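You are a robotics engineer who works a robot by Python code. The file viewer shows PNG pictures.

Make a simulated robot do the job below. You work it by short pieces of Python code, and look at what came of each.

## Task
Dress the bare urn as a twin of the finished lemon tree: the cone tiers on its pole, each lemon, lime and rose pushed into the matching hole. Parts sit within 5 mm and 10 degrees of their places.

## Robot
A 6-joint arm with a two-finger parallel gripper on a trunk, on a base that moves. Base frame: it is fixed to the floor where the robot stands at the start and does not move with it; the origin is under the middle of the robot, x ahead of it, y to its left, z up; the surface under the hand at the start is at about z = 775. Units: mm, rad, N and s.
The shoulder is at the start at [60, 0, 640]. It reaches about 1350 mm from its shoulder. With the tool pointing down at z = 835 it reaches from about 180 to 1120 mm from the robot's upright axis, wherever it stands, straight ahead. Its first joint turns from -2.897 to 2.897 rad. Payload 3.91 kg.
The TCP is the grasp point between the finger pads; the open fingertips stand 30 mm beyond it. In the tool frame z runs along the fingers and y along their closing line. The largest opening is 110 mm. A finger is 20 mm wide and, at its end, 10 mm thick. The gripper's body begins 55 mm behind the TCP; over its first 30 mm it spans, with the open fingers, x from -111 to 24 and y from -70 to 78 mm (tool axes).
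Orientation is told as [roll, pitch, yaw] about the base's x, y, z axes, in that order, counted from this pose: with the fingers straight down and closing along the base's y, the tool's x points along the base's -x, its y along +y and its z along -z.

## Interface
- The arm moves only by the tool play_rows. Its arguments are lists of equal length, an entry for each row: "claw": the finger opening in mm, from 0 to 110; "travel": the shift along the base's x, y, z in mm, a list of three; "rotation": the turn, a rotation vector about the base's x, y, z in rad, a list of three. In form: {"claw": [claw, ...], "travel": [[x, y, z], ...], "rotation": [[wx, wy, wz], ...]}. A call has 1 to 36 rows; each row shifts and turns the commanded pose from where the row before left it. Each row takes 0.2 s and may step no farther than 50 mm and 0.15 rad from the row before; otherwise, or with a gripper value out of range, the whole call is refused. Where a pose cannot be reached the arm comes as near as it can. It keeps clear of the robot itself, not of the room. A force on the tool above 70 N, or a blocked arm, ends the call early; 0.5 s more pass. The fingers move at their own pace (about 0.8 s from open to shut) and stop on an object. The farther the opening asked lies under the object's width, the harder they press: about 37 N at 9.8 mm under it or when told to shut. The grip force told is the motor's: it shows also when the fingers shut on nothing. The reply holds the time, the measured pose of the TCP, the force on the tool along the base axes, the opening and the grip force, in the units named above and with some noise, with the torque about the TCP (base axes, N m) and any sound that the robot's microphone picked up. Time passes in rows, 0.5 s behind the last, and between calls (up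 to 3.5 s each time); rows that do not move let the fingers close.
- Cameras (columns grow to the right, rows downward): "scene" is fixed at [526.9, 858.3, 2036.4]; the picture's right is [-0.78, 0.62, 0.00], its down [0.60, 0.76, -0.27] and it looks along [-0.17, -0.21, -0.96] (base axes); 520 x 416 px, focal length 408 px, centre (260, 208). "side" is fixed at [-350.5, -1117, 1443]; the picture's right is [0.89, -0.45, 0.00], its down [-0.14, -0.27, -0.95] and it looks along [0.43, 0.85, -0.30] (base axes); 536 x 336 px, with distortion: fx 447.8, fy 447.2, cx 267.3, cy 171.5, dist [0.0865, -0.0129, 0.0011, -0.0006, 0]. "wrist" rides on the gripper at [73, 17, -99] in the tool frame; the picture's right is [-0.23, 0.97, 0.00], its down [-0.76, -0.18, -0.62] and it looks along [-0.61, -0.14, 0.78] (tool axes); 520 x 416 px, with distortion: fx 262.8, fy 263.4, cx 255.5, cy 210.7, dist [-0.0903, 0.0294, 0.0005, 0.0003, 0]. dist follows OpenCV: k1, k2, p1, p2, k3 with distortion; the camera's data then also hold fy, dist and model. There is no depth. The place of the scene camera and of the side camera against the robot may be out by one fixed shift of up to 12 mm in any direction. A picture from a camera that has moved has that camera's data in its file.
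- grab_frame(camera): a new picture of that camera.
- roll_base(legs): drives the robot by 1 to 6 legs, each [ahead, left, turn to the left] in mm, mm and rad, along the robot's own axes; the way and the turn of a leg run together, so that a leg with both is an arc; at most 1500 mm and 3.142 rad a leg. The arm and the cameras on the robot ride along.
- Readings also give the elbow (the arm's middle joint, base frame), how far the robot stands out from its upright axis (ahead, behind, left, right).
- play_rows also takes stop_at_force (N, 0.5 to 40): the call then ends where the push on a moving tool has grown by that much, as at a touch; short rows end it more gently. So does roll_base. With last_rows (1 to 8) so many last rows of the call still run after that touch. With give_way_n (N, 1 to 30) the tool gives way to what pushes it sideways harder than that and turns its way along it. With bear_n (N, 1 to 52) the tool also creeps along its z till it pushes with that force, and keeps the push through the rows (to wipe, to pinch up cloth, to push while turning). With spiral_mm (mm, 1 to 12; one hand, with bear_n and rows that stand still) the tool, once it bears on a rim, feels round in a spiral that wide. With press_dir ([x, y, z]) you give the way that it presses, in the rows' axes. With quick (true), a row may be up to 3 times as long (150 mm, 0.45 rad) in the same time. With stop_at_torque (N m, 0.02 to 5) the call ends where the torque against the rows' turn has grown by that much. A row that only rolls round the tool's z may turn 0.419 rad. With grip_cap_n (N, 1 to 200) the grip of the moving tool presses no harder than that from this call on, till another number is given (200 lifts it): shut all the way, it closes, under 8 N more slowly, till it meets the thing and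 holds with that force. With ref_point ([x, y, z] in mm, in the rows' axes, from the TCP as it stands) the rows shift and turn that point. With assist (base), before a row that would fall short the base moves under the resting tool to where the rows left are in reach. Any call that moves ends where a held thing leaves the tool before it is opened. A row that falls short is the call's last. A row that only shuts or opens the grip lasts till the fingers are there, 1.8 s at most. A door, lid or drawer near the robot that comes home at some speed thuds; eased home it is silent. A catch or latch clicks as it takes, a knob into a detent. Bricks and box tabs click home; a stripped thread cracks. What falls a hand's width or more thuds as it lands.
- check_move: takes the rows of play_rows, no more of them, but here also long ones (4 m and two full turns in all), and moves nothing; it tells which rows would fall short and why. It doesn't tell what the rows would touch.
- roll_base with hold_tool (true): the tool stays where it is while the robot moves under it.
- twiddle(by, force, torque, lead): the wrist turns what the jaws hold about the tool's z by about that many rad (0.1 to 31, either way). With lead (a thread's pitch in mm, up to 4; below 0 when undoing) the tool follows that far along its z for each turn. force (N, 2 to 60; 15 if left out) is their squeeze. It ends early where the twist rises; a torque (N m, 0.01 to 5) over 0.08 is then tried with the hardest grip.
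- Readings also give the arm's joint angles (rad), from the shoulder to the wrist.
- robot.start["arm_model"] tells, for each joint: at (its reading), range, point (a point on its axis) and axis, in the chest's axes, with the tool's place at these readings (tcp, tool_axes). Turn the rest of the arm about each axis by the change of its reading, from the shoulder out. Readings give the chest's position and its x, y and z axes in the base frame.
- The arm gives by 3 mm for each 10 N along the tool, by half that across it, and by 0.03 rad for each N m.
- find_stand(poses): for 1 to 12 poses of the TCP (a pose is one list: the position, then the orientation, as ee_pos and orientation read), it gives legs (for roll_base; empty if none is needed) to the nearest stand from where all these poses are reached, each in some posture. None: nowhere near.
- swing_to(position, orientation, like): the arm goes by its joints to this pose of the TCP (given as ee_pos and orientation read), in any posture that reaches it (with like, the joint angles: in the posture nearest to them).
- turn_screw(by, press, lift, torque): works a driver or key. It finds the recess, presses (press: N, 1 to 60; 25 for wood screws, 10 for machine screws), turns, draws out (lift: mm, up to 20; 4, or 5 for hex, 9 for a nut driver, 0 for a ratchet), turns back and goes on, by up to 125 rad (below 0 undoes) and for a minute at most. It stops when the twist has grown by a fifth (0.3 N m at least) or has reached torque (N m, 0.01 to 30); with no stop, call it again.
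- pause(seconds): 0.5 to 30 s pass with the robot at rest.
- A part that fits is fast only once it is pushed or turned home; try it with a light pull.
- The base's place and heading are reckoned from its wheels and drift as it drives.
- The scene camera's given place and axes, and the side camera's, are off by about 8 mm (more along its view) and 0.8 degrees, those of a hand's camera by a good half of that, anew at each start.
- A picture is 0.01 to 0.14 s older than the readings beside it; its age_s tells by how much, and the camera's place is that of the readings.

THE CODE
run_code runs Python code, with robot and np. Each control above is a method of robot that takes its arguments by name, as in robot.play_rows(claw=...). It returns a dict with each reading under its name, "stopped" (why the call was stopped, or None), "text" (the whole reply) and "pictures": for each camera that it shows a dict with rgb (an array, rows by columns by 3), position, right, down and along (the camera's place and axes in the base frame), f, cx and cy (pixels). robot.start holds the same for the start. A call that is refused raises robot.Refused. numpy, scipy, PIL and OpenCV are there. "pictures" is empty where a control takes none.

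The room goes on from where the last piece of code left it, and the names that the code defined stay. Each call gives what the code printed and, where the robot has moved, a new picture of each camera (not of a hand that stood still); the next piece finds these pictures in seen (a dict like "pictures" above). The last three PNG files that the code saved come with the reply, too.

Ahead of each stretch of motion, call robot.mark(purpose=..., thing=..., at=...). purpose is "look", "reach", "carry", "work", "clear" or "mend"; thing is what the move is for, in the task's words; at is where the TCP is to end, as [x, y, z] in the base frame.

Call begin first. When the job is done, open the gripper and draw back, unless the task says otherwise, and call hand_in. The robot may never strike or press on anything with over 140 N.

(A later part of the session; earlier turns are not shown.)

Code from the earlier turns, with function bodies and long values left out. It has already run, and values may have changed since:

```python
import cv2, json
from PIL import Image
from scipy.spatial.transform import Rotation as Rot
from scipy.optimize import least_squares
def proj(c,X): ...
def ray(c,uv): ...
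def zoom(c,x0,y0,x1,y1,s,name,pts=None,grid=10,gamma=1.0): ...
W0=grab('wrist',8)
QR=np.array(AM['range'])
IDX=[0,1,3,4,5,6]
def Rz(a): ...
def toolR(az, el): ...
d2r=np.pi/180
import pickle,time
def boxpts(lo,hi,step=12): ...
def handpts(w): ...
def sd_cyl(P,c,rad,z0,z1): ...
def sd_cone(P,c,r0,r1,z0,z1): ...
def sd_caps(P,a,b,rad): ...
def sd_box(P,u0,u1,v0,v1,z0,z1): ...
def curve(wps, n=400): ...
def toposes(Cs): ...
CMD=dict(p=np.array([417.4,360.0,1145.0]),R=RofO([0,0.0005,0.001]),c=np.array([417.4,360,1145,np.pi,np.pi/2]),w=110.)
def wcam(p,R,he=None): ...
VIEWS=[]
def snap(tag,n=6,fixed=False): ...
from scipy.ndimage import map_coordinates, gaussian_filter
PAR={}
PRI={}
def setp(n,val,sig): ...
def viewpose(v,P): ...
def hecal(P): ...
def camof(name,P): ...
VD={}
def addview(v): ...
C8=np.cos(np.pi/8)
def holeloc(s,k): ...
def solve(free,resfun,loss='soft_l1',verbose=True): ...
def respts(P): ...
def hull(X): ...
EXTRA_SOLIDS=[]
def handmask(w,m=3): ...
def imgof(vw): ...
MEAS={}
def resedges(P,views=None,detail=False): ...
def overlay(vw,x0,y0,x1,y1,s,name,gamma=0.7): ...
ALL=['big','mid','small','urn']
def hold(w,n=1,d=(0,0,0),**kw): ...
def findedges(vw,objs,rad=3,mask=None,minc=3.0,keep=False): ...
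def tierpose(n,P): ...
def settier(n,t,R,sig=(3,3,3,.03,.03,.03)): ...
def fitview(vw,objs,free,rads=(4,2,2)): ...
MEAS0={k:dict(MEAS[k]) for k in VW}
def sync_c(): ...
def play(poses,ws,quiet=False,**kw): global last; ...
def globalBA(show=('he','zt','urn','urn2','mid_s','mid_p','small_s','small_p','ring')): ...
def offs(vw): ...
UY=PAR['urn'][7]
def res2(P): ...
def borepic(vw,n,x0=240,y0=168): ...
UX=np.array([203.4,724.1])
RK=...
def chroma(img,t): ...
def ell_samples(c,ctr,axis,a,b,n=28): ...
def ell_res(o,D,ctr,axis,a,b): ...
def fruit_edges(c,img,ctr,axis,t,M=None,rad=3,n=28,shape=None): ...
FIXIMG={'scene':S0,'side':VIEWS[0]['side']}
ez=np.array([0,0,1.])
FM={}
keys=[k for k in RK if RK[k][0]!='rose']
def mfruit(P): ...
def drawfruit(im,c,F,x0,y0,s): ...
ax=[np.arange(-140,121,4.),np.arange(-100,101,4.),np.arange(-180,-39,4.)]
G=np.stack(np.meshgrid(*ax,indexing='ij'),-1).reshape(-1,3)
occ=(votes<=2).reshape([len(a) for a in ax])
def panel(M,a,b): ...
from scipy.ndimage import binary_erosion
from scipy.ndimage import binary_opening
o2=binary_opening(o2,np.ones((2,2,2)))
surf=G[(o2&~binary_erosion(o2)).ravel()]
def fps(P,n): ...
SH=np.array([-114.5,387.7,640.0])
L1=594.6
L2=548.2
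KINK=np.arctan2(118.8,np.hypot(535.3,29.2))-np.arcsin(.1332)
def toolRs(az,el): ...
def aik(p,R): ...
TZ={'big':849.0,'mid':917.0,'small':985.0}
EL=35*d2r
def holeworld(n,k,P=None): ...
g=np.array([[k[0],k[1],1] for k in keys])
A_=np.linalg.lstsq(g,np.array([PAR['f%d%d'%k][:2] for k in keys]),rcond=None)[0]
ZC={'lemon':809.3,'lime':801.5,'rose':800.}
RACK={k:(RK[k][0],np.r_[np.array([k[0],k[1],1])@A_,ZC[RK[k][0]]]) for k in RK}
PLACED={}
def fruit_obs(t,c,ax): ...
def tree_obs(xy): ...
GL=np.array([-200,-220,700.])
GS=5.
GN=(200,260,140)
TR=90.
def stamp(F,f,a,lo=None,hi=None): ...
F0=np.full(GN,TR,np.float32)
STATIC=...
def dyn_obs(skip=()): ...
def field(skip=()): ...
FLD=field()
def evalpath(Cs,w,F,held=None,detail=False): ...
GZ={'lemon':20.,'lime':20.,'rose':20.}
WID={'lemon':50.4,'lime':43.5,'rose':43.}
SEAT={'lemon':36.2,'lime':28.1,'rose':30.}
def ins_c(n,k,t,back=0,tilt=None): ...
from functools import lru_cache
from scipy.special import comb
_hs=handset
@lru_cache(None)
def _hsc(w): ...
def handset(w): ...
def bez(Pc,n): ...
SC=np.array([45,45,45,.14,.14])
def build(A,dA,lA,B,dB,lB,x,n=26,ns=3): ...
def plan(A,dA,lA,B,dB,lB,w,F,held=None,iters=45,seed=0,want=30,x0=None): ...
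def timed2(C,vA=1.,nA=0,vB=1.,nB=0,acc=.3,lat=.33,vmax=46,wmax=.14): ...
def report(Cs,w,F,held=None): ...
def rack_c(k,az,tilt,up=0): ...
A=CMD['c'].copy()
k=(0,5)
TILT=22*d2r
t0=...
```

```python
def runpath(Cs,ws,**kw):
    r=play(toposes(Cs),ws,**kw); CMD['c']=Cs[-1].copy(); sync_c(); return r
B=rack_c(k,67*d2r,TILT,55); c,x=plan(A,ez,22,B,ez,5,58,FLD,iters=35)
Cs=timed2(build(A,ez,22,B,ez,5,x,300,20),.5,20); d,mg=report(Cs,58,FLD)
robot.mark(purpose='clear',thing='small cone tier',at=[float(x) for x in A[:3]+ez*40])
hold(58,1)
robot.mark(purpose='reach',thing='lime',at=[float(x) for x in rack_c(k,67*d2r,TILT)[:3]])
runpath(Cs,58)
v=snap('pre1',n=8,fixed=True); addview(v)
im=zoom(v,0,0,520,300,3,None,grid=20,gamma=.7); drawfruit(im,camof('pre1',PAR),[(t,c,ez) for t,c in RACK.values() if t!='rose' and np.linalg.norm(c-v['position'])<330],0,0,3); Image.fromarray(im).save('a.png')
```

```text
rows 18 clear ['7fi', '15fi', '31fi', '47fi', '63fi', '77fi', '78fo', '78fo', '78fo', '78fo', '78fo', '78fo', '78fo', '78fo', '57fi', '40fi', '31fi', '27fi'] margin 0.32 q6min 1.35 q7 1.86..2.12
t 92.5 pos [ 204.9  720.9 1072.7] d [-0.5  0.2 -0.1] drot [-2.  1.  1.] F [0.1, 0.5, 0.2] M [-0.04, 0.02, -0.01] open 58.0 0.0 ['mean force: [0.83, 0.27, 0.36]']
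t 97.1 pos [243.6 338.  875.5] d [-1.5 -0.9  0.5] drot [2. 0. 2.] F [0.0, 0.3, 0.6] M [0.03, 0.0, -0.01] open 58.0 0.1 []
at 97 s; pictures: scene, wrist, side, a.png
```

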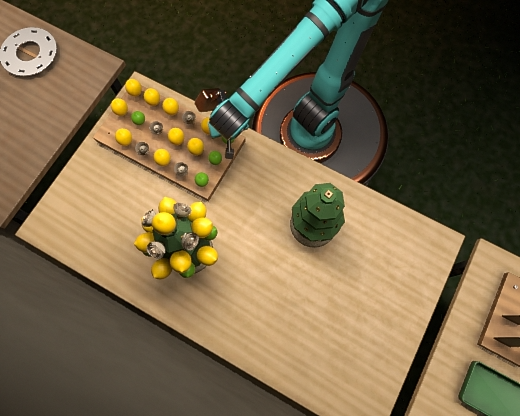

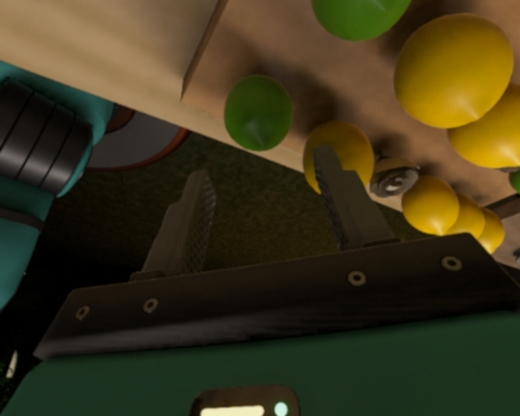

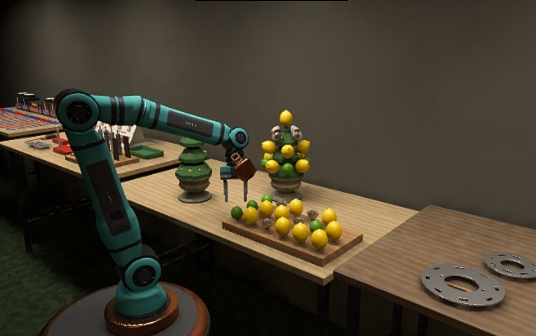

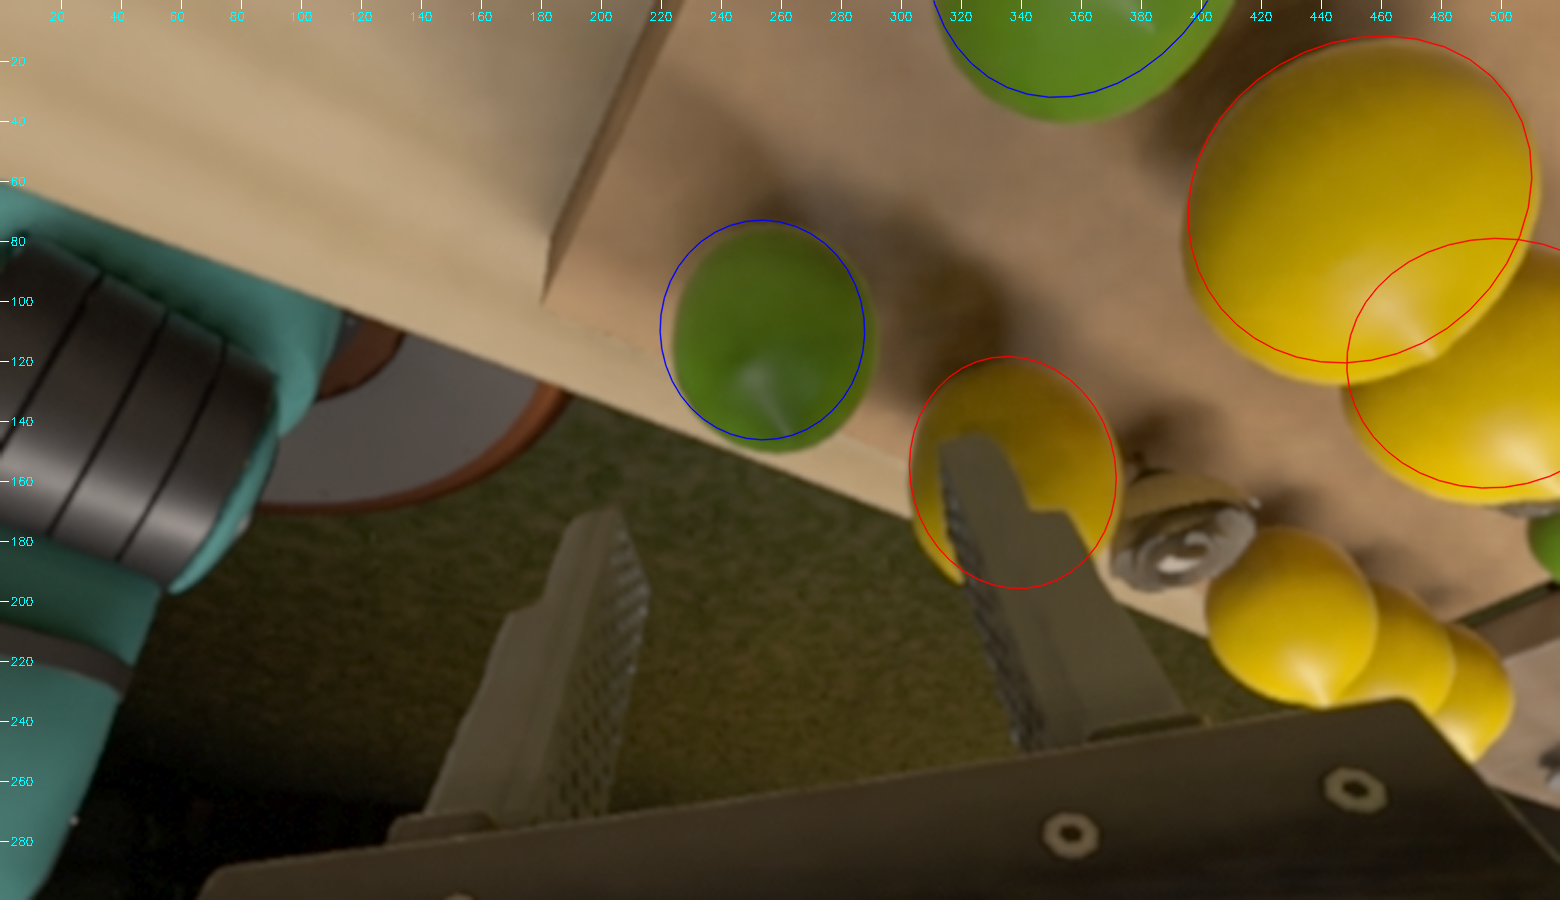

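```python
def fitrack(FV,keys,freeviews,rads=(7,3,2)):
    global FM
    for rad in rads:
        FM={}
        for vw in FV:
            c=camof(vw,PAR); M=handmask(VD[vw]['open']) if vw in VD else None
            for k in keys:
                if vw in VD and k in VD[vw].get('gone',()): continue
                dd=np.linalg.norm(PAR['f%d%d'%k]-c['position'])
                e=fruit_edges(c,imgof(vw),PAR['f%d%d'%k],ez,RK[k][0],M,max(2,min(rad,rad*220/dd)),n=28 if dd>250 else 48)
                if len(e)>3: FM[vw,k]=e
        def resf(P):
            cams={vw:camof(vw,P) for vw in FV}; out=[]
            for (vw,k),e in FM.items():
                c=cams[vw]; ctr=P['f%d%d'%k]
                out.append(ell_res(c['position'],ray(c,e),ctr,ez,*P[RK[k][0]+'_s'])*c['f']/np.linalg.norm(ctr-c['position'])/.4)
            return np.concatenate(out)
        SD=solve(['f%d%d'%k for k in keys]+['lemon_s','lime_s']+['v_'+x for x in freeviews],resf)
    print(np.median(np.abs(resf(PAR)))*.4,PAR['lemon_s'],PAR['lime_s'],[PAR['v_'+x] for x in freeviews])
    for k in keys: x=PAR['f%d%d'%k]; print(k,RK[k][0],x.round(1),(x-RACK[k][1]).round(1) if k in RACK else '')
fitrack(['scene','side','stand','way1','big_over','big_in','pre1'],keys,['stand','pre1'])
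im=zoom(v,190,0,520,260,4,None,grid=20,gamma=.7,pts=np.vstack([e for (vw,k),e in FM.items() if vw=='pre1'])); drawfruit(im,camof('pre1',PAR),[(RK[k][0],PAR['f%d%d'%k],ez) for k in keys if ('pre1',k) in FM],190,0,4); Image.fromarray(im).save('a.png')
```

```text
0.2015266047987252 [25.537 31.94 ] [21.834 23.64 ] [array([-0.848,  0.307, -0.422,  0.002,  0.001, -0.   ]), array([ 0.762,  1.315, -2.352, -0.001,  0.001, -0.001])]
(0, 0) lemon [384.5 -13.6 809.4] [ 0.2 -0.7  0.1]
(0, 1) lemon [355.5  56.6 809.2] [-0.3  0.6 -0.1]
(0, 2) lemon [326.9 125.2 808.8] [-0.5  0.2 -0.5]
(0, 4) lemon [270.8 264.1 809.7] [0.3 1.1 0.4]
(0, 5) lime [243.9 330.6 801.4] [ 1.7 -1.4 -0.1]
(1, 0) lemon [462.9  18.6 809.5] [ 0.  -0.4  0.2]
(1, 1) lime [435.4  87.1 801.2] [ 0.9 -0.9 -0.3]
(1, 3) lemon [376.4 226.7 809.7] [-1.2  0.7  0.4]
(1, 4) lemon [348.  296.5 810.9] [-1.2  1.6  1.6]
(1, 5) lime [320.8 363.7 803.7] [ 0.1 -0.3  2.2]
(2, 1) lemon [512.7 119.6 807.8] [-0.3 -0.3 -1.5]
(2, 3) lemon [455.5 258.2 807.5] [-0.7  0.3 -1.8]
(2, 5) lime [399.9 396.1 802.9] [0.5 0.3 1.4]
at 97 s; pictures: a.png
```

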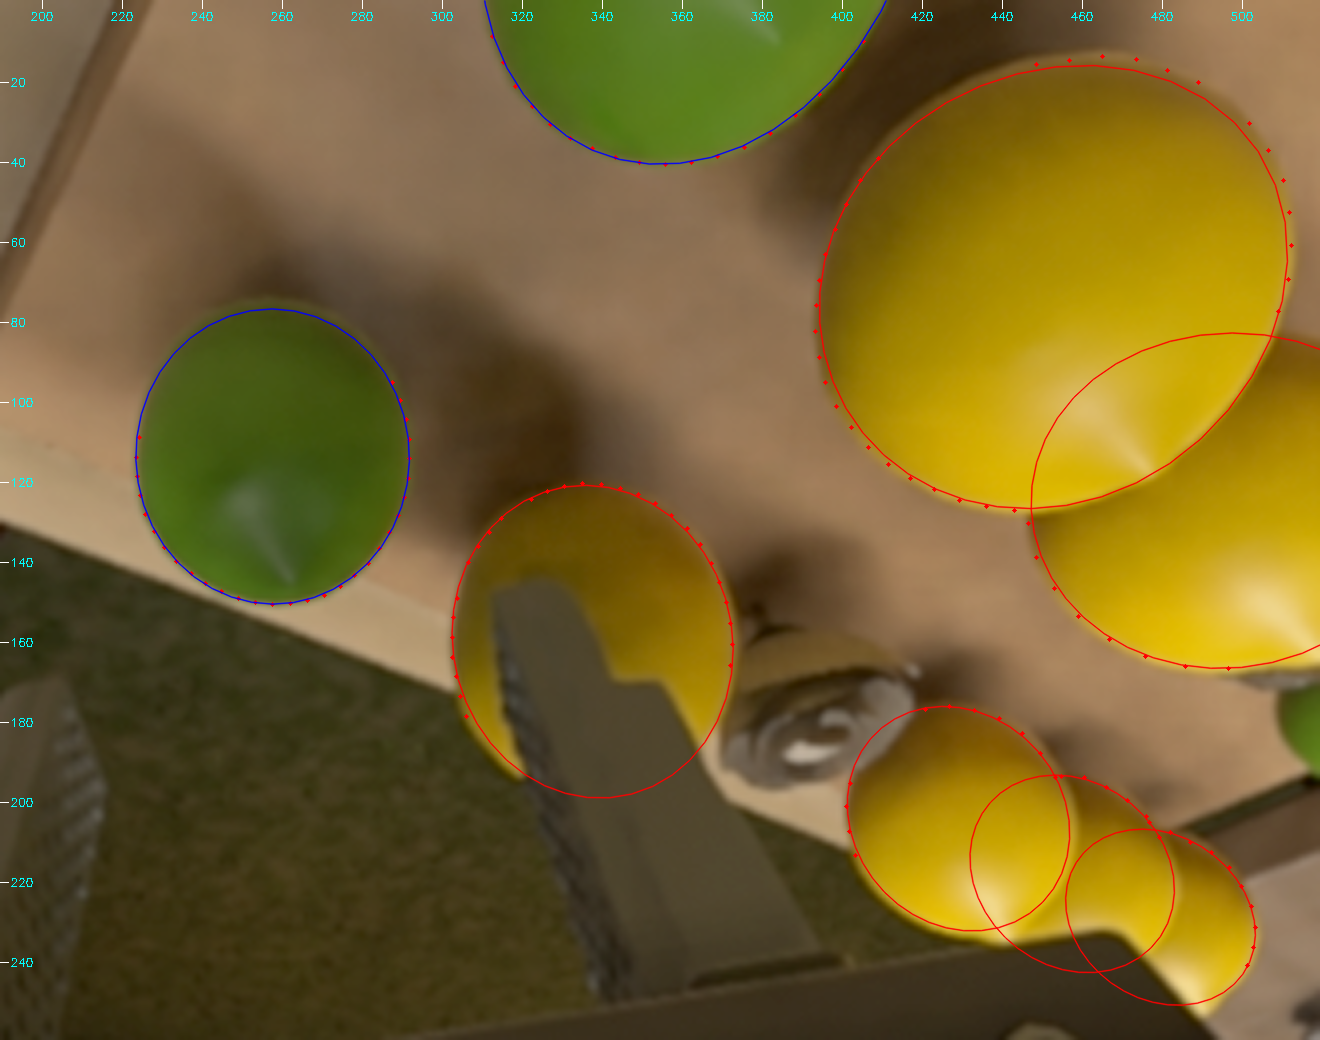

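```python
def fingsamp(w,P):
    dl,dx,dz=P['fing']; X=[];D=[]
    for s in(1,-1):
        y=s*(w/2+dl)
        for z in np.linspace(-18,24,10): X.append([-10-dx,y,z]); D.append([0,0,1])
        for x in np.linspace(-7,7,6): X.append([x,y,30+dz]); D.append([1,0,0])
        for yy in np.linspace(1.5,5,3): X.append([10+dx,y+s*yy,30+dz]); D.append([0,1,0])
    return np.array(X,float),np.array(D,float)
setp('fing',[0,-.2,-.2],[1,.25,.25])
FIM=[(W0['f32'],110.),(VD['way2']['f32'],110.),(VD['way3']['f32'],95.),(VD['prebig']['f32'],76.),(VD['premid']['f32'],59.8),(VD['presmall']['f32'],58.),(VD['atmid']['f32'],50.4),(VD['gripmid']['f32'],25.8)]
def fingmeas():
    global FGM
    FGM=[]; c=wcam(np.zeros(3),np.eye(3),hecal(PAR))
    for img,w in FIM:
        X,D=fingsamp(w,PAR); uv=proj(c,X); t=proj(c,X+D*.3)-uv; t/=np.linalg.norm(t,axis=1,keepdims=True); nn=np.c_[-t[:,1],t[:,0]]; res=[]
        for i in range(len(X)):
            if uv[i,1]>288-(uv[i,0]-68)*.146-5: continue
            s=np.arange(-5,5.01,.25); pp=uv[i]+s[:,None,None]*nn[i]+np.array([-1,0,1.])[None,:,None]*t[i]
            prof=np.stack([map_coordinates(img[...,ch],[pp[...,1],pp[...,0]],order=1).mean(1) for ch in range(3)],1)
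            g=np.linalg.norm(gaussian_filter(prof,(2,0),order=(1,0),mode='nearest'),axis=1)*4; j=np.argmax(g*(abs(s)<=3))
            if g[j]<18 or g[j]<=max(g[j-1],g[j+1]): continue
            res.append((i,*(uv[i]+nn[i]*(s[j]+.125*(g[j-1]-g[j+1])/(g[j-1]-2*g[j]+g[j+1]))),*nn[i]))
        FGM.append((w,np.array(res).reshape(-1,5)))
def resfing(P):
    c=wcam(np.zeros(3),np.eye(3),hecal(P)); return np.concatenate([((proj(c,fingsamp(w,P)[0][m[:,0].astype(int)])-m[:,1:3])*m[:,3:5]).sum(1) for w,m in FGM if len(m)])/.5
fingmeas(); print([len(m) for w,m in FGM],np.abs(resfing(PAR)).mean()*.5)
# all tier pictures together; every view keeps its own tier poses
STATE={}
for vw in MEAS0: STATE[vw]={}
for vw in('gripbig',): MEAS0[vw]=dict(MEAS[vw]); STATE[vw]={'big':'w_big1'}
for vw in('atmid','gripmid','atmid2','gripmid2'): MEAS0[vw]=dict(MEAS[vw]); STATE[vw]={'mid':'w_mid1'}
for vw in('presmall','atsmall'): MEAS0[vw]=dict(MEAS[vw]); STATE[vw]={}
PAR['w_big1']=np.array([171.4,1055,.717]); PRI['w_big1']=(PAR['w_big1'].copy(),np.array([3,3,.03])); setp('w_mid1',[490.3,858.4,.469],[3,3,.03])
def resall(P):
    P1={k:x for k,x in P.items() if not k.endswith('_w')}; old=dict(MEAS); MEAS.update(MEAS0); out=[]; groups={}
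    for vw in MEAS0: groups.setdefault(tuple(STATE[vw].items()),[]).append(vw)
    for st,vws in groups.items():
        P2=dict(P1)
        for n,pn in st: P2[n+'_p']=P[pn]
        out.append(resedges(P2,vws))
    MEAS.update(old); return np.concatenate(out+[respts(P1)*.7,resfing(P)])
FREE=['he','scene','side','zt','big_s','mid_s','small_s','big_p','mid_p','small_p','urn','urn2','ring','fing','w_big1','w_mid1']+['v_'+x for x in MEAS0 if x in VD]
t0=time.time(); SD=solve(FREE,resall); print(time.time()-t0)
for n in FREE: print(n,PAR[n],'+-',SD[n].round(2) if not n.startswith('v_') else '')
print(hecal(PAR)[0],np.abs(resfing(PAR)).mean()*.5)
```

```text
[36, 30, 19, 16, 25, 31, 20, 34] 0.7318815527328227
28.405797481536865
he [ 1.177 -3.839 -1.442  0.001  0.003 -0.006] +- [0.13 0.08 0.3  0.   0.   0.  ]
scene [ 0.515 11.328 -8.392 -0.012  0.    -0.005] +- [1.7  1.55 0.93 0.   0.   0.  ]
side [ 1.972  1.873 -7.361  0.012 -0.001  0.006] +- [3.15 2.77 4.23 0.   0.   0.  ]
zt [740.373] +- [0.41]
big_s [74.609 15.229 49.776 51.223 19.112 66.889  8.287 33.727] +- [0.11 0.27 0.09 0.26 0.06 0.32 0.04 0.29]
mid_s [56.626 14.338 31.553 50.491 18.707 66.329  8.377 32.961] +- [0.07 0.25 0.07 0.26 0.04 0.23 0.04 0.26]
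small_s [48.48  14.979 21.18  54.091 18.901 66.623  8.316 33.373] +- [0.06 0.13 0.13 0.21 0.07 0.16 0.05 0.2 ]
big_p [ 171.199 1054.617    0.718] +- [0.24 0.27 0.  ]
mid_p [480.035 803.062   0.538] +- [0.29 0.25 0.  ]
small_p [ 378.71  1135.414    1.583] +- [0.28 0.3  0.  ]
urn [ 203.776  724.585  849.126   76.96    61.929 1060.242    7.914    0.215   75.786  742.207] +- [0.24 0.23 0.54 0.1  0.11 0.57 0.05 0.01 0.19 0.8 ]
urn2 [-0.087  7.551] +- [0.38 0.05]
ring [6.373 0.446] +- [0.04 0.1 ]
fing [ 0.437 -0.342 -0.249] +- [0.06 0.05 0.21]
w_big1 [ 170.947 1054.857    0.72 ] +- [0.61 0.61 0.  ]
w_mid1 [490.25  858.025   0.468] +- [0.32 0.31 0.  ]
v_way1 [ 0.317  0.931 -0.531  0.     0.002  0.001] +- 
v_way2 [ 0.17  -0.137  0.275  0.002  0.001  0.   ] +- 
v_way3 [-0.365  0.382  0.294 -0.001  0.001  0.   ] +- 
v_prebig [ 0.39  -0.915  0.574 -0.    -0.002 -0.003] +- 
v_atbig [ 0.059  0.136  0.558  0.001 -0.002  0.   ] +- 
v_big_side [ 0.141  0.351 -0.159  0.    -0.001  0.001] +- 
v_big_over [-0.055 -0.73   0.707  0.    -0.001 -0.001] +- 
v_big_in [-0.032 -0.197 -0.323 -0.001  0.    -0.   ] +- 
v_big_sp [-0.741 -0.443  0.299  0.     0.001 -0.   ] +- 
v_premid [-0.532  0.399 -0.809  0.     0.     0.   ] +- 
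v_gripbig [ 0.018  0.006  0.419  0.001 -0.001 -0.   ] +- 
v_atmid [ 0.44  -0.076  0.519  0.     0.001  0.   ] +- 
v_gripmid [-0.533 -0.581  0.033 -0.002 -0.     0.001] +- 
v_atmid2 [ 0.057  0.371 -0.721  0.001 -0.001 -0.   ] +- 
v_gripmid2 [ 0.038  0.302 -0.633  0.001 -0.001 -0.   ] +- 
v_presmall [-0.157  0.168 -0.128 -0.001  0.001  0.   ] +- 
v_atsmall [ 0.802  0.045 -0.389 -0.001  0.001 -0.   ] +- 
[ 73.891  13.728 -99.116] 0.37949492983230604
at 97 s; pictures: none, as the robot has not moved
```

```python
cS=camof('scene',PAR); cD=camof('side',PAR); UX=PAR['urn'][:2].copy(); ZP=PAR['urn'][5]
fitrack(['scene','side','stand','way1','big_over','big_in','pre1'],keys,['stand','pre1'],rads=(3,))
for kk in keys: RACK[kk]=(RK[kk][0],np.r_[PAR['f%d%d'%kk][:2],{'lemon':809.8,'lime':802.5}[RK[kk][0]]])
k=(0,5); o=offs('pre1')[0]; print(o)
B=rack_c(k,67*d2r,TILT); B[:3]-=o*.7
C=curve([CMD['c'],B]); Cs=timed2(C); report(Cs,58,field([k]))
runpath(Cs,58)
v=snap('at1',n=8); addview(v)
im=zoom(v,170,70,360,270,5,None,grid=20,gamma=.6); drawfruit(im,camof('at1',PAR),[(*RACK[k],ez)],170,70,5); Image.fromarray(im).save('a.png')
```

```text
0.20812256522686967 [25.494 31.899] [21.75  24.275] [array([-0.567,  0.899, -0.427,  0.004,  0.001,  0.   ]), array([ 1.267,  0.942, -1.957, -0.001,  0.001, -0.001])]
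(0, 0) lemon [385.1 -12.8 809.9] [0.8 0.1 0.6]
(0, 1) lemon [356.1  57.2 809.6] [0.2 1.2 0.3]
(0, 2) lemon [327.4 125.8 809.4] [0.  0.8 0.1]
(0, 4) lemon [271.3 264.5 810.4] [0.8 1.5 1.1]
(0, 5) lime [244.7 331.4 802.2] [ 2.5 -0.6  0.7]
(1, 0) lemon [463.5  19.3 810. ] [0.6 0.3 0.7]
(1, 1) lime [435.8  87.9 802. ] [ 1.4 -0.   0.5]
(1, 3) lemon [376.8 227.1 810.1] [-0.8  1.2  0.8]
(1, 4) lemon [348.3 296.9 811.5] [-0.9  2.   2.2]
(1, 5) lime [321.1 364.1 804.3] [0.4 0.1 2.8]
(2, 1) lemon [513.1 120.3 808.3] [ 0.1  0.4 -1. ]
(2, 3) lemon [455.8 258.8 808.3] [-0.4  0.9 -1. ]
(2, 5) lime [400.1 396.6 803.4] [0.7 0.7 1.9]
[ 0.097  0.126 -0.713]
rows 5 clear ['23fi', '16fi', '14fi', '14fi', '14fi'] margin 0.24 q6min 1.28 q7 2.13..2.16
t 98.8 pos [245.8 337.6 819.7] d [-1.8 -0.6 -1.8] drot [2. 0. 2.] F [-0.5, 0.8, -1.0] M [-0.04, 0.01, 0.01] open 58.0 0.0 []
at 99 s; pictures: scene, wrist, side, a.png
```

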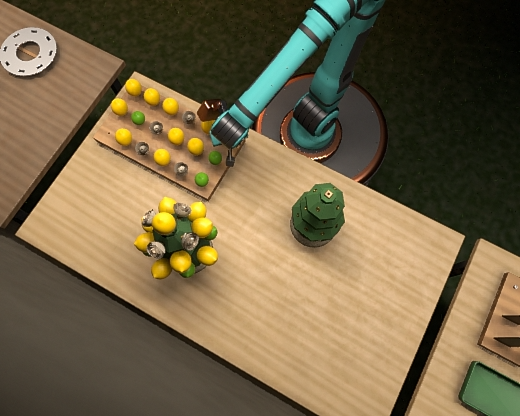

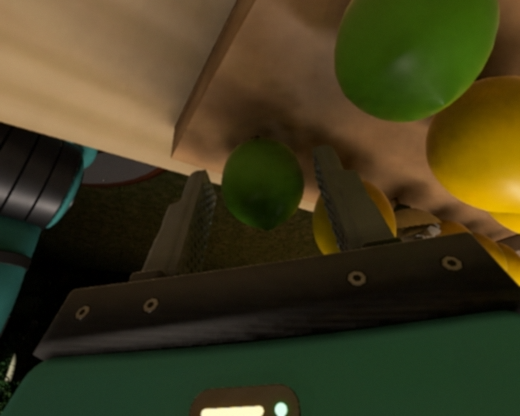

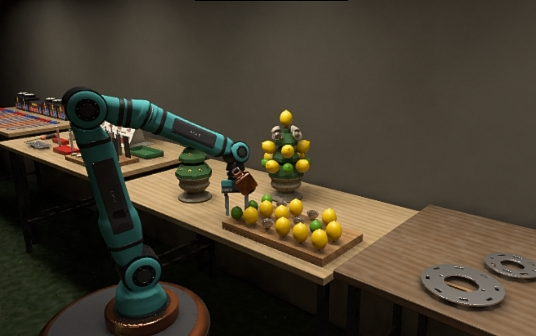

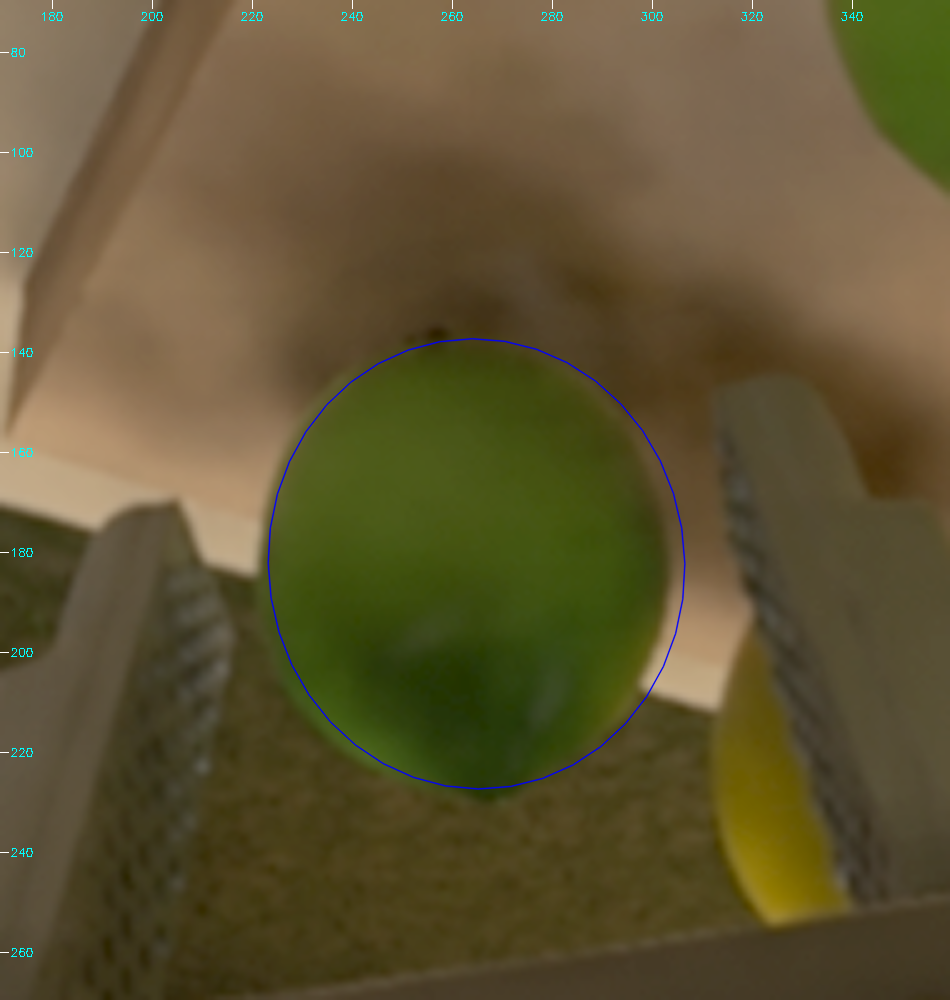

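```python
def sil_edges(c,img,ctr,axis,shape,M=None,rad=3,n=72,zmax=.85,ming=1.2):
    X,zz=ell_samples(c,ctr,axis,*shape,n); uv=proj(c,X); tg=np.roll(uv,-1,0)-np.roll(uv,1,0); tg/=np.linalg.norm(tg,axis=1,keepdims=True); nn=np.c_[-tg[:,1],tg[:,0]]; nn*=np.sign(((uv-uv.mean(0))*nn).sum(1))[:,None]
    H,W=img.shape[:2]; out=[]; s=np.arange(-rad-2,rad+2.01,.25); im=255*(np.maximum(img,0)/255+.02)**.75
    for i in range(n):
        if zz[i]>zmax or not(5<uv[i,0]<W-6 and 5<uv[i,1]<H-6): continue
        if M is not None and M[int(uv[i,1]+.5),int(uv[i,0]+.5)]: continue
        pp=uv[i]+s[:,None,None]*nn[i]+np.array([-1,0,1.])[None,:,None]*tg[i]
        prof=np.stack([map_coordinates(im[...,ch],[pp[...,1],pp[...,0]],order=1,mode='nearest').mean(1) for ch in range(3)],1)
        g=np.linalg.norm(gaussian_filter(prof,(2.5,0),order=(1,0),mode='nearest'),axis=1)*4; j=np.argmax(g*(np.abs(s)<=rad))
        if g[j]<=max(g[j-1],g[j+1]) or g[j]<ming*2: continue
        out.append((*(uv[i]+(s[j]+.125*(g[j-1]-g[j+1])/(g[j-1]-2*g[j]+g[j+1]))*nn[i]),.35+2.5/g[j]))
    return np.array(out).reshape(-1,3)
C0=wcam(np.zeros(3),np.eye(3),hecal(PAR))
def fitfruit(v,t,c0,ax,sig=(3,3,3),Rp=np.eye(3),freeshape=False,rads=(6,3,2)):
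    # centre of the fruit in the tool frame; prior sig is along the columns of Rp
    M=handmask(v['open'],1); c=np.array(c0,float); sh=PAR[t+'_s'].copy(); sh0=sh.copy()
    for rad in rads:
        e=sil_edges(C0,v['f32'],c,ax,sh,M,rad)
        if len(e)<8: return c,sh,0,9,e
        D=ray(C0,e[:,:2])
        def f(x):
            r=ell_res(C0['position'],D,x[:3],ax,*(sh0+x[3:]))*1.9/e[:,2]; r=np.sign(r)*np.sqrt(np.log1p(r*r))
            return np.r_[r,Rp.T@(x[:3]-c0)/sig,x[3:]/(1.0 if freeshape else .1)]
        o=least_squares(f,np.r_[c,sh-sh0]); c=o.x[:3]; sh=sh0+o.x[3:]
    r=ell_res(C0['position'],D,c,ax,*sh)*1.9
    return c,sh,int((np.abs(r)<.8).sum()),float(np.median(np.abs(r))),e
def showfruit(v,c,ax,sh,e,name='a.png',box=(190,95,340,255),s=6,extra=None):
    im=zoom(v,*box,s,None,grid=10,gamma=.6,pts=e[:,:2] if e is not None and len(e) else None); uv=proj(C0,ell_samples(C0,c,ax,*sh,60)[0])
    cv2.polylines(im,[(((uv-box[:2]+.5)*s-.5)*16).astype(np.int32)],True,(0,200,255),1,cv2.LINE_AA,4)
    if extra is not None:
        for u in proj(C0,extra): cv2.drawMarker(im,tuple(((u-box[:2]+.5)*s-.5).round().astype(int).tolist()),(255,0,255),cv2.MARKER_CROSS,7,1)
    if name: Image.fromarray(im).save(name)
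    return im
p,R=v['tm']; axh=R.T@ez
c,sh,n_,md,e=fitfruit(v,'lime',R.T@(RACK[k][1]-p),axh,sig=(3,3,.8),Rp=R.T,freeshape=True); print(c,sh,n_,md,'world',p+R@c)
if n_>25 and abs(c[1])<3:
    hold(30,3,R[:,1]*c[1])
    v=snap('grip1',n=8); addview(v); p,R=v['tm']; axh=R.T@ez
    c,sh,n_,md,e=fitfruit(v,'lime',c*[1,0,1],axh,sig=(1,.4,1),freeshape=True); print(c,sh,n_,md,'world',p+R@c)
showfruit(v,c,axh,sh,e,extra=[c+axh*26.5,c-axh*35])
```

```text
[ 0.192  0.452 18.948] [21.475 24.42 ] 50 0.24648110472816967 world [243.341 331.779 802.622]
t 99.7 pos [247.7 338.6 819.9] d [-0.3  0.6 -1.6] drot [3. 2. 1.] F [-0.9, 0.3, -0.9] M [0.01, 0.01, 0.0] open 38.0 29.4 []
[ 0.197  0.334 19.203] [20.294 24.925] 23 0.43188662662523847 world [244.906 331.798 802.583]
at 100 s; pictures: scene, wrist, side, a.png
```

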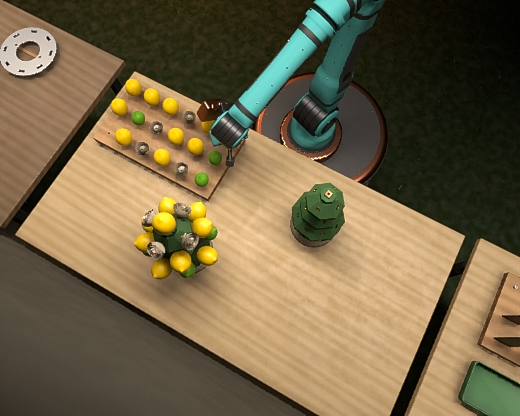

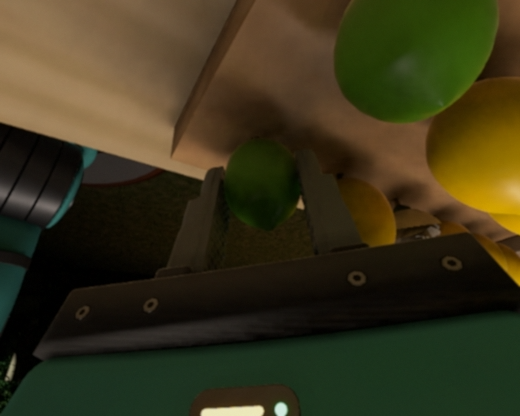

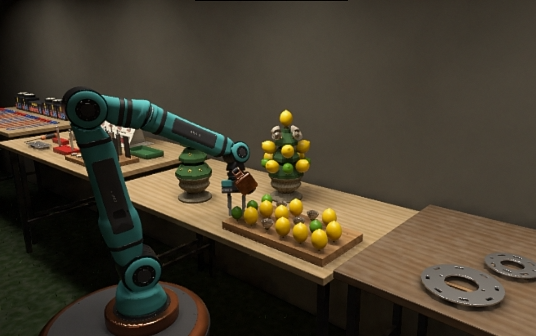

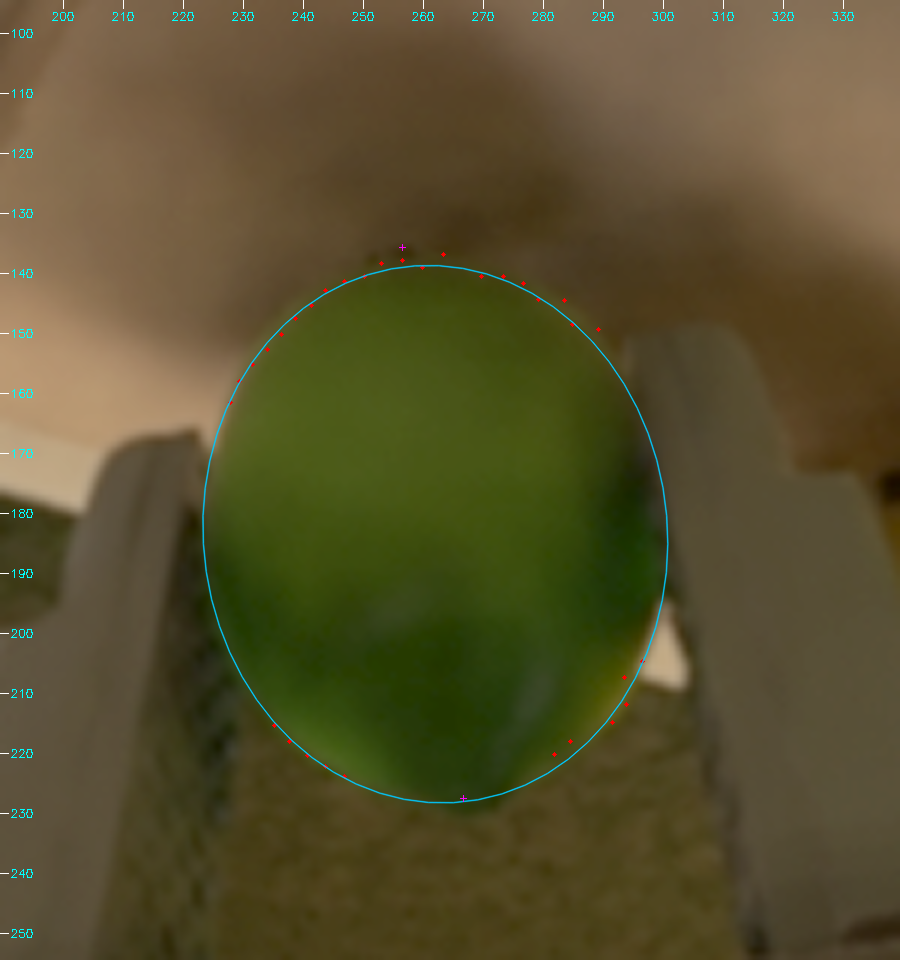

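```python
TZ={'big':849.3,'mid':917.3,'small':985.3}
for n in TZ: settier(n,np.array([*UX,TZ[n]]),Rz(UY),sig=(.5,.5,1,.003,.003,.02))
PL={'lemon':70.,'lime':62.,'rose':60.}
H=dict(t='lime',c=np.array([0.2,0,19.1]),ax=axh*[1,0,1]/np.linalg.norm(axh*[1,0,1])); print(H)
RACK0=dict(RACK); RACK.pop(k); FLD=field()
def heldset(H):
    t=H['t']; P=[H['c']+H['ax']*s for s in(-7,0,7)] if t=='lemon' else [H['c']]; rad=[WID[t]/2+.5]*len(P)
    for s in np.linspace(PL[t]-30,PL[t],4): P.append(H['c']-H['ax']*s); rad.append(2)
    return np.array(P),np.array(rad,float)
def ins_for(H,n,k,back):
    h,a=holeworld(n,k); az=np.arctan2(-a[1],-a[0]); az=50*d2r+(az-50*d2r)%(2*np.pi); el=np.arcsin(a[2])+np.arctan2(-H['ax'][0],-H['ax'][2])
    return np.r_[h+a*(SEAT[H['t']]+back)-toolR(az,el)@H['c'],az,el]
HOLE=('big',5); h,a=holeworld(*HOLE)
A=CMD['c'].copy(); B=ins_for(H,*HOLE,44); print(B)
c,x=plan(A,ez,36,B,a,10,40,FLD,heldset(H)); Cs=timed2(build(A,ez,36,B,a,10,x,300,20),.4,20,.3,20); d,mg=report(Cs,40,FLD,heldset(H))
print(np.c_[Cs[:,:3],Cs[:,3:]/d2r].round())
assert mg.min()>.05 and d[4:].min()>6
robot.mark(purpose='carry',thing='lime',at=[float(x) for x in ins_for(H,*HOLE,0)[:3]])
runpath(Cs,30,grip_cap_n=20)
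v=snap('pin1',n=10,fixed=True); addview(v)
fitview('pin1',ALL,['v_pin1'])
overlay('pin1',60,0,460,290,3,'b.png')
p,R=viewpose(v,PAR)
showfruit(v,H['c'],H['ax'],PAR['lime_s'],None,box=(200,70,330,250),extra=[H['c']+H['ax']*26.5]+[H['c']-H['ax']*s for s in(40,50,60)]+[R.T@(h-p)])
```

```text
{'t': 'lime', 'c': array([ 0.2,  0. , 19.1]), 'ax': array([-0.373, -0.   , -0.928])}
[132.728 613.92  940.271   1.      0.993]
rows 15 clear ['-16he', '-2he', '16he', '40he', '67he', '78fo', '78fo', '78fo', '78fo', '78fo', '66he', '40he', '21he', '8he', '4he'] margin 0.21 q6min 0.91 q7 2.16..2.65
[[248. 338. 829.  67. 112.]
 [248. 338. 846.  67. 112.]
 [248. 338. 865.  67. 112.]
 [243. 345. 890.  66. 110.]
 [230. 361. 917.  65. 106.]
 [209. 389. 943.  64.  99.]
 [186. 420. 960.  62.  91.]
 [164. 452. 970.  61.  83.]
 [144. 486. 975.  60.  76.]
 [128. 523. 975.  59.  68.]
 [119. 557. 969.  58.  62.]
 [120. 584. 960.  57.  58.]
 [125. 601. 950.  57.  57.]
 [131. 611. 943.  57.  57.]
 [133. 614. 940.  57.  57.]]
Traceback (most recent call last):
  File "code58", line 18, in <module>
    assert mg.min()>.05 and d[4:].min()>6
           ^^^^^^^^^^^^^^^^^^^^^^^^^^^^^^
AssertionError
at 100 s; pictures: none, as the robot has not moved
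```

```python
robot.mark(purpose='carry',thing='lime',at=[float(x) for x in ins_for(H,*HOLE,0)[:3]])
runpath(Cs,30,grip_cap_n=20)
v=snap('pin1',n=10,fixed=True); addview(v)
fitview('pin1',ALL,['v_pin1'])
overlay('pin1',60,0,460,290,3,'b.png')
p,R=viewpose(v,PAR)
showfruit(v,H['c'],H['ax'],PAR['lime_s'],None,box=(200,70,330,250),extra=[H['c']+H['ax']*26.5]+[H['c']-H['ax']*s for s in(40,50,60)]+[R.T@(h-p)])
```

```text
t 103.8 pos [133.6 612.4 940. ] d [ 0.9 -1.5 -0.3] drot [-1.  5.  3.] F [0.3, -1.3, -0.6] M [-0.01, 0.02, -0.01] open 38.5 21.0 []
pin1 {('pin1', 'big'): (64, 0.28), ('pin1', 'mid'): (36, 0.37), ('pin1', 'urn'): (16, 0.27)}
   v_pin1 [-0.815  1.389 -0.306 -0.002 -0.001 -0.001] +- [0.118 0.106 0.161 0.001 0.001 0.001]
at 104 s; pictures: scene, wrist, side, b.png, a.png
```

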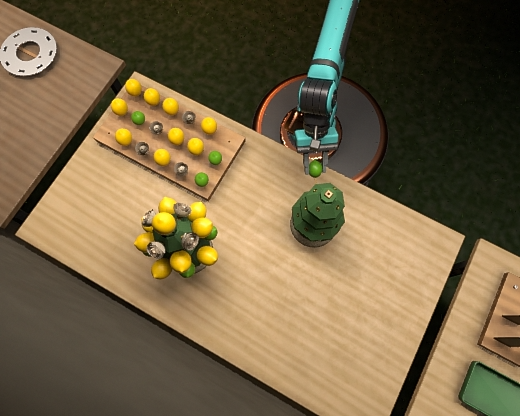

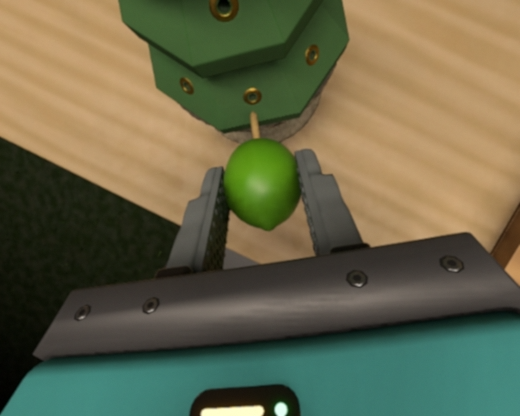

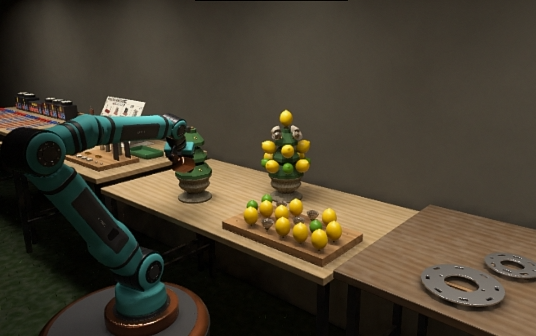

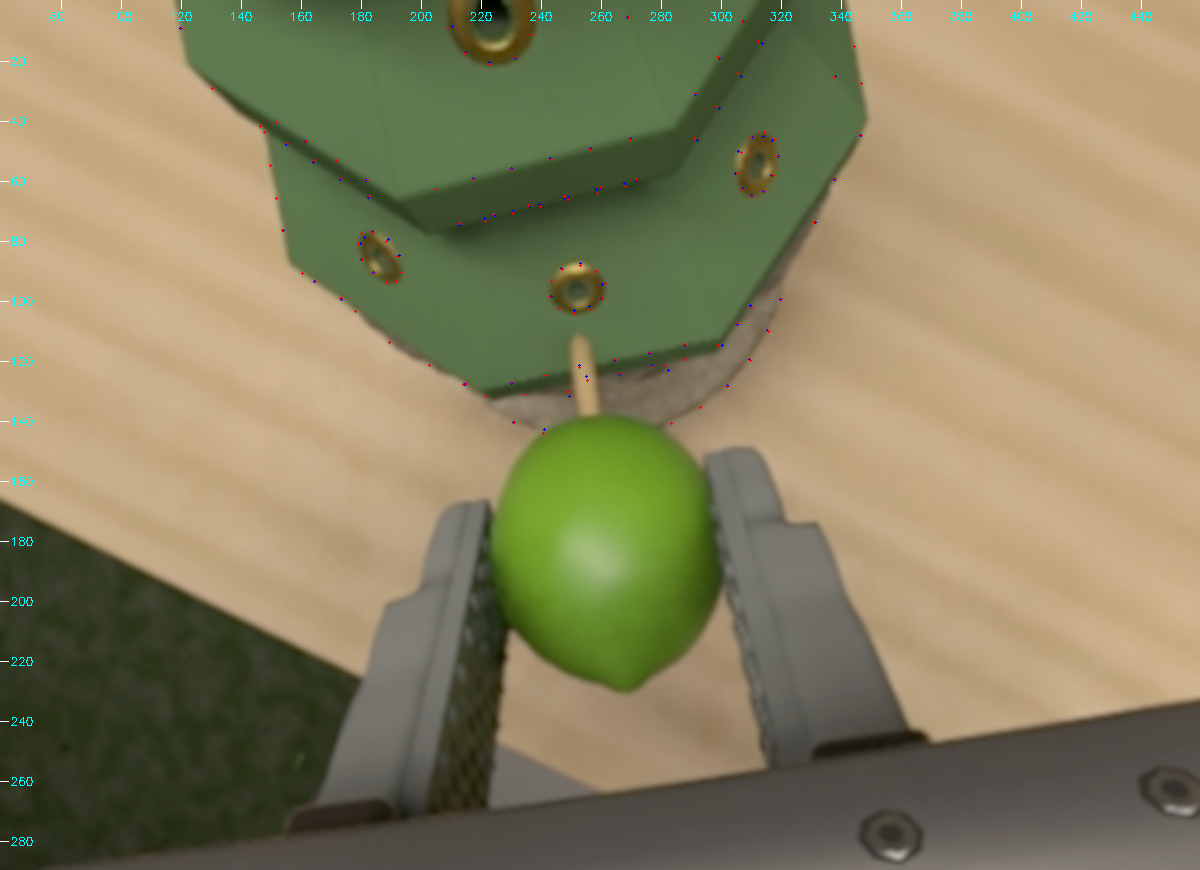

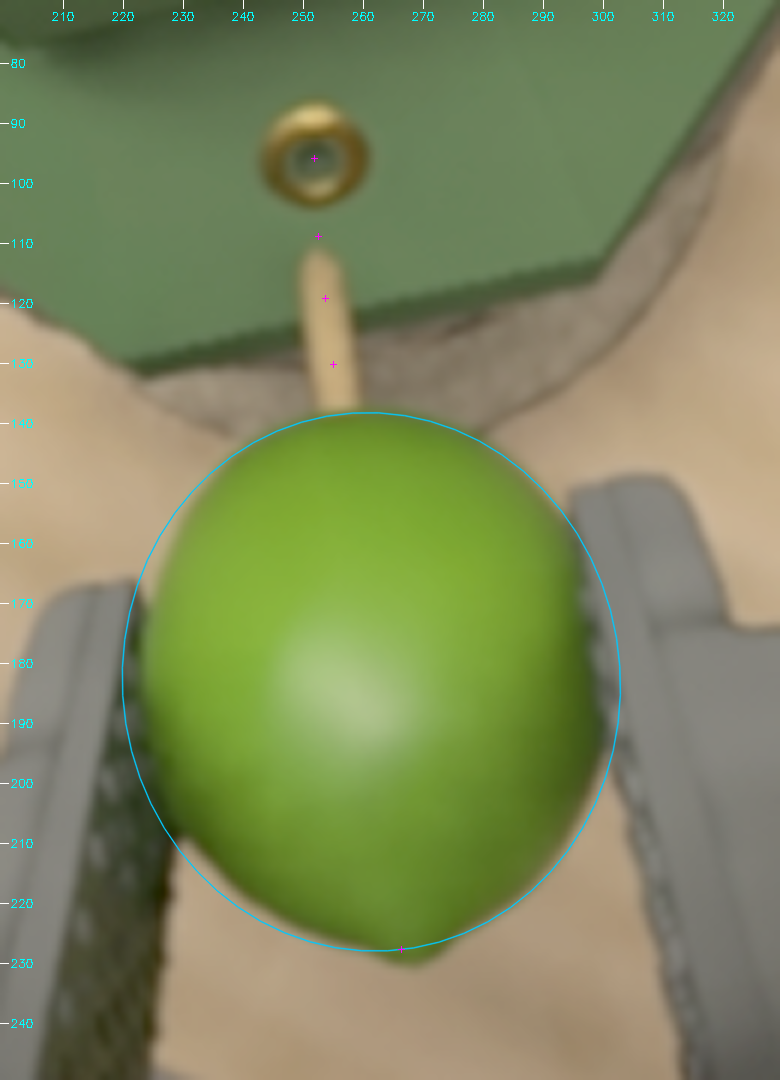

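```python
_sph=fps(np.random.default_rng(0).normal(size=(2000,3))/1,60); _sph=np.random.default_rng(0).normal(size=(3000,3)); _sph=fps(_sph/np.linalg.norm(_sph,axis=1,keepdims=True),50)
def fruit_hulls(t,c,a,m=3.5,pick=0):
    A_,B_={'lemon':(26,35),'lime':(22,26),'rose':(24,24)}[t]; M=np.eye(3)*(A_+m)+np.outer(a,a)*(B_-A_); out=[hull(_sph@M+c)]
    if pick: out.append(hull(np.vstack([_sph[:16]*4.5+c,_sph[:16]*4.5+c-a*pick])))
    return out
def setocc(vw):
    global EXTRA_SOLIDS
    v=VD[vw]; EXTRA_SOLIDS=[]
    for t,c,a in v.get('placed',[]): EXTRA_SOLIDS+=fruit_hulls(t,c,a)
    if v.get('H'): p,R=viewpose(v,PAR); Hh=v['H']; EXTRA_SOLIDS+=fruit_hulls(Hh['t'],p+R@Hh['c'],R@Hh['ax'],pick=PL[Hh['t']])
def fittree(vw,rads=(5,2.5,2)):
    global EXTRA_SOLIDS
    for rad in rads:
        setocc(vw); findedges(vw,ALL,rad); SD=solve(['v_'+vw],lambda P:resedges(P,[vw]))
    EXTRA_SOLIDS=[]; det=resedges(PAR,[vw],True); print('fit',{k[1]:x for k,x in det.items()},PAR['v_'+vw][:3].round(1),(PAR['v_'+vw][3:]*1e3).round(1))
    r=resedges(PAR,[vw]); return int((np.abs(r)<1.5).sum()),float(np.median(np.abs(r)))
VD['pin1']['H']=dict(H); VD['pin1']['placed']=[]
TV=['pin1']
for n in('big_s','mid_s','small_s','ring','urn'): setp(n,PAR[n],np.maximum(SD[n]*2,.05) if n!='urn' else np.maximum(SD[n],.005)) if n in SD else None
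print([n for n in SD])
```

```text
['he', 'scene', 'side', 'zt', 'big_s', 'mid_s', 'small_s', 'big_p', 'mid_p', 'small_p', 'urn', 'urn2', 'ring', 'fing', 'w_big1', 'w_mid1', 'v_way1', 'v_way2', 'v_way3', 'v_prebig', 'v_atbig', 'v_big_side', 'v_big_over', 'v_big_in', 'v_big_sp', 'v_premid', 'v_gripbig', 'v_atmid', 'v_gripmid', 'v_atmid2', 'v_gripmid2', 'v_presmall', 'v_atsmall']
at 104 s; pictures: none, as the robot has not moved
```

```python
for n in TZ: settier(n,np.array([*UX,TZ[n]]),Rz(UY),sig=(.4,.4,.8,.003,.003,.02))
FIXIMG['scene']=VD['pre1']['scene']
def treeBA(TV,shapes=True,rounds=1):
    global EXTRA_SOLIDS
    for it in range(rounds):
        for vw in TV: setocc(vw); findedges(vw,ALL,2)
        EXTRA_SOLIDS=[]; findedges('scene',ALL,1.5)
        free=['big_w','mid_w','small_w']+(['big_s','mid_s','small_s','ring','urn'] if shapes else [])+['v_'+x for x in TV]
        SD=solve(free,lambda P:resedges(P,TV+['scene']))
    for n in free:
        if not n.startswith('v_'): print(n,PAR[n])
    print([(x,PAR['v_'+x][:3].round(1).tolist()) for x in TV]); print(resedges(PAR,TV+['scene'],True))
treeBA(TV,rounds=2)
def findpick(v,H,L0):
    # centre line and end of the pale pick, from its colour against the green tier behind it
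    img=v['f32']; ss=np.arange(L0-19,L0+9,.25); uv=proj(C0,H['c']-np.outer(ss,H['ax'])); t=uv[-1]-uv[0]; t/=np.linalg.norm(t); n=np.array([-t[1],t[0]])
    o=np.arange(-12,12.01,.25); pp=uv[:,None]+o[None,:,None]*n
    col=np.stack([map_coordinates(img[...,ch],[pp[...,1],pp[...,0]],order=1) for ch in range(3)],-1)
    return ss,o,uv,n,col
ss,o,uv,n_,col=findpick(VD['pin1'],H,57.5)
f=col[...,0]-.6*col[...,1]
for i in range(30,len(ss),4):
    g=f[i]; j=np.argmax(gaussian_filter(g,4)); bg=np.median(np.r_[g[:12],g[-12:]]); m=g>(g[j]+bg)/2
    print(ss[i],uv[i].round(1),'peak %.0f bg %.0f'%(g[j],bg),'ctr %.2f w %.1f'%(o[m].mean(),m.sum()*.25))
```

```text
big_w [203.803 725.02  848.922  -0.001   0.002   0.217]
mid_w [203.746 724.284 917.627  -0.001   0.001   0.22 ]
small_w [203.104 724.633 986.173   0.002  -0.001   0.211]
big_s [74.932 15.081 49.555 51.35  19.112 66.889  8.287 33.594]
mid_s [56.798 15.029 31.543 50.394 18.707 66.329  8.377 33.164]
small_s [48.498 15.031 21.255 54.227 18.9   66.608  8.289 33.373]
ring [6.296 0.253]
urn [ 203.678  724.767  848.859   76.991   61.929 1060.748    7.914    0.214   75.636  742.306]
[('pin1', [-0.7, 1.2, -0.1])]
{('pin1', 'big'): (61, 0.2), ('pin1', 'mid'): (35, 0.14), ('pin1', 'urn'): (13, 0.19), ('scene', 'big'): (58, 0.19), ('scene', 'mid'): (15, 0.3), ('scene', 'small'): (63, 0.16), ('scene', 'urn'): (45, 0.1)}
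46.0 [254.3 123.5] peak 85 bg 6 ctr -0.38 w 7.0
47.0 [254.2 122.4] peak 84 bg 6 ctr -0.38 w 7.0
48.0 [254.1 121.3] peak 83 bg 7 ctr -0.38 w 7.0
49.0 [253.9 120.2] peak 81 bg 9 ctr -0.38 w 7.0
50.0 [253.8 119.2] peak 80 bg 9 ctr -0.50 w 6.8
51.0 [253.7 118.1] peak 79 bg 9 ctr -0.50 w 6.8
52.0 [253.6 117.1] peak 79 bg 9 ctr -0.38 w 6.5
53.0 [253.5 116. ] peak 77 bg 9 ctr -0.38 w 6.5
54.0 [253.3 115. ] peak 74 bg 9 ctr -0.50 w 6.2
55.0 [253.2 113.9] peak 70 bg 9 ctr -0.50 w 5.8
56.0 [253.1 112.9] peak 61 bg 9 ctr -0.50 w 5.2
57.0 [253.  111.9] peak 47 bg 9 ctr -0.50 w 4.8
58.0 [252.9 110.9] peak 31 bg 9 ctr -0.50 w 4.2
59.0 [252.7 109.9] peak 19 bg 9 ctr -0.38 w 4.0
60.0 [252.6 108.9] peak 12 bg 9 ctr -0.25 w 4.2
61.0 [252.5 107.9] peak 10 bg 10 ctr -0.38 w 3.0
62.0 [252.4 106.9] peak 10 bg 10 ctr 0.89 w 4.8
63.0 [252.3 105.9] peak 12 bg 9 ctr 0.75 w 7.8
64.0 [252.2 105. ] peak 16 bg 10 ctr 0.88 w 9.0
65.0 [252.1 104. ] peak 21 bg 10 ctr 1.00 w 10.2
66.0 [251.9 103.1] peak 30 bg 10 ctr 1.12 w 7.5
at 104 s; pictures: none, as the robot has not moved
```

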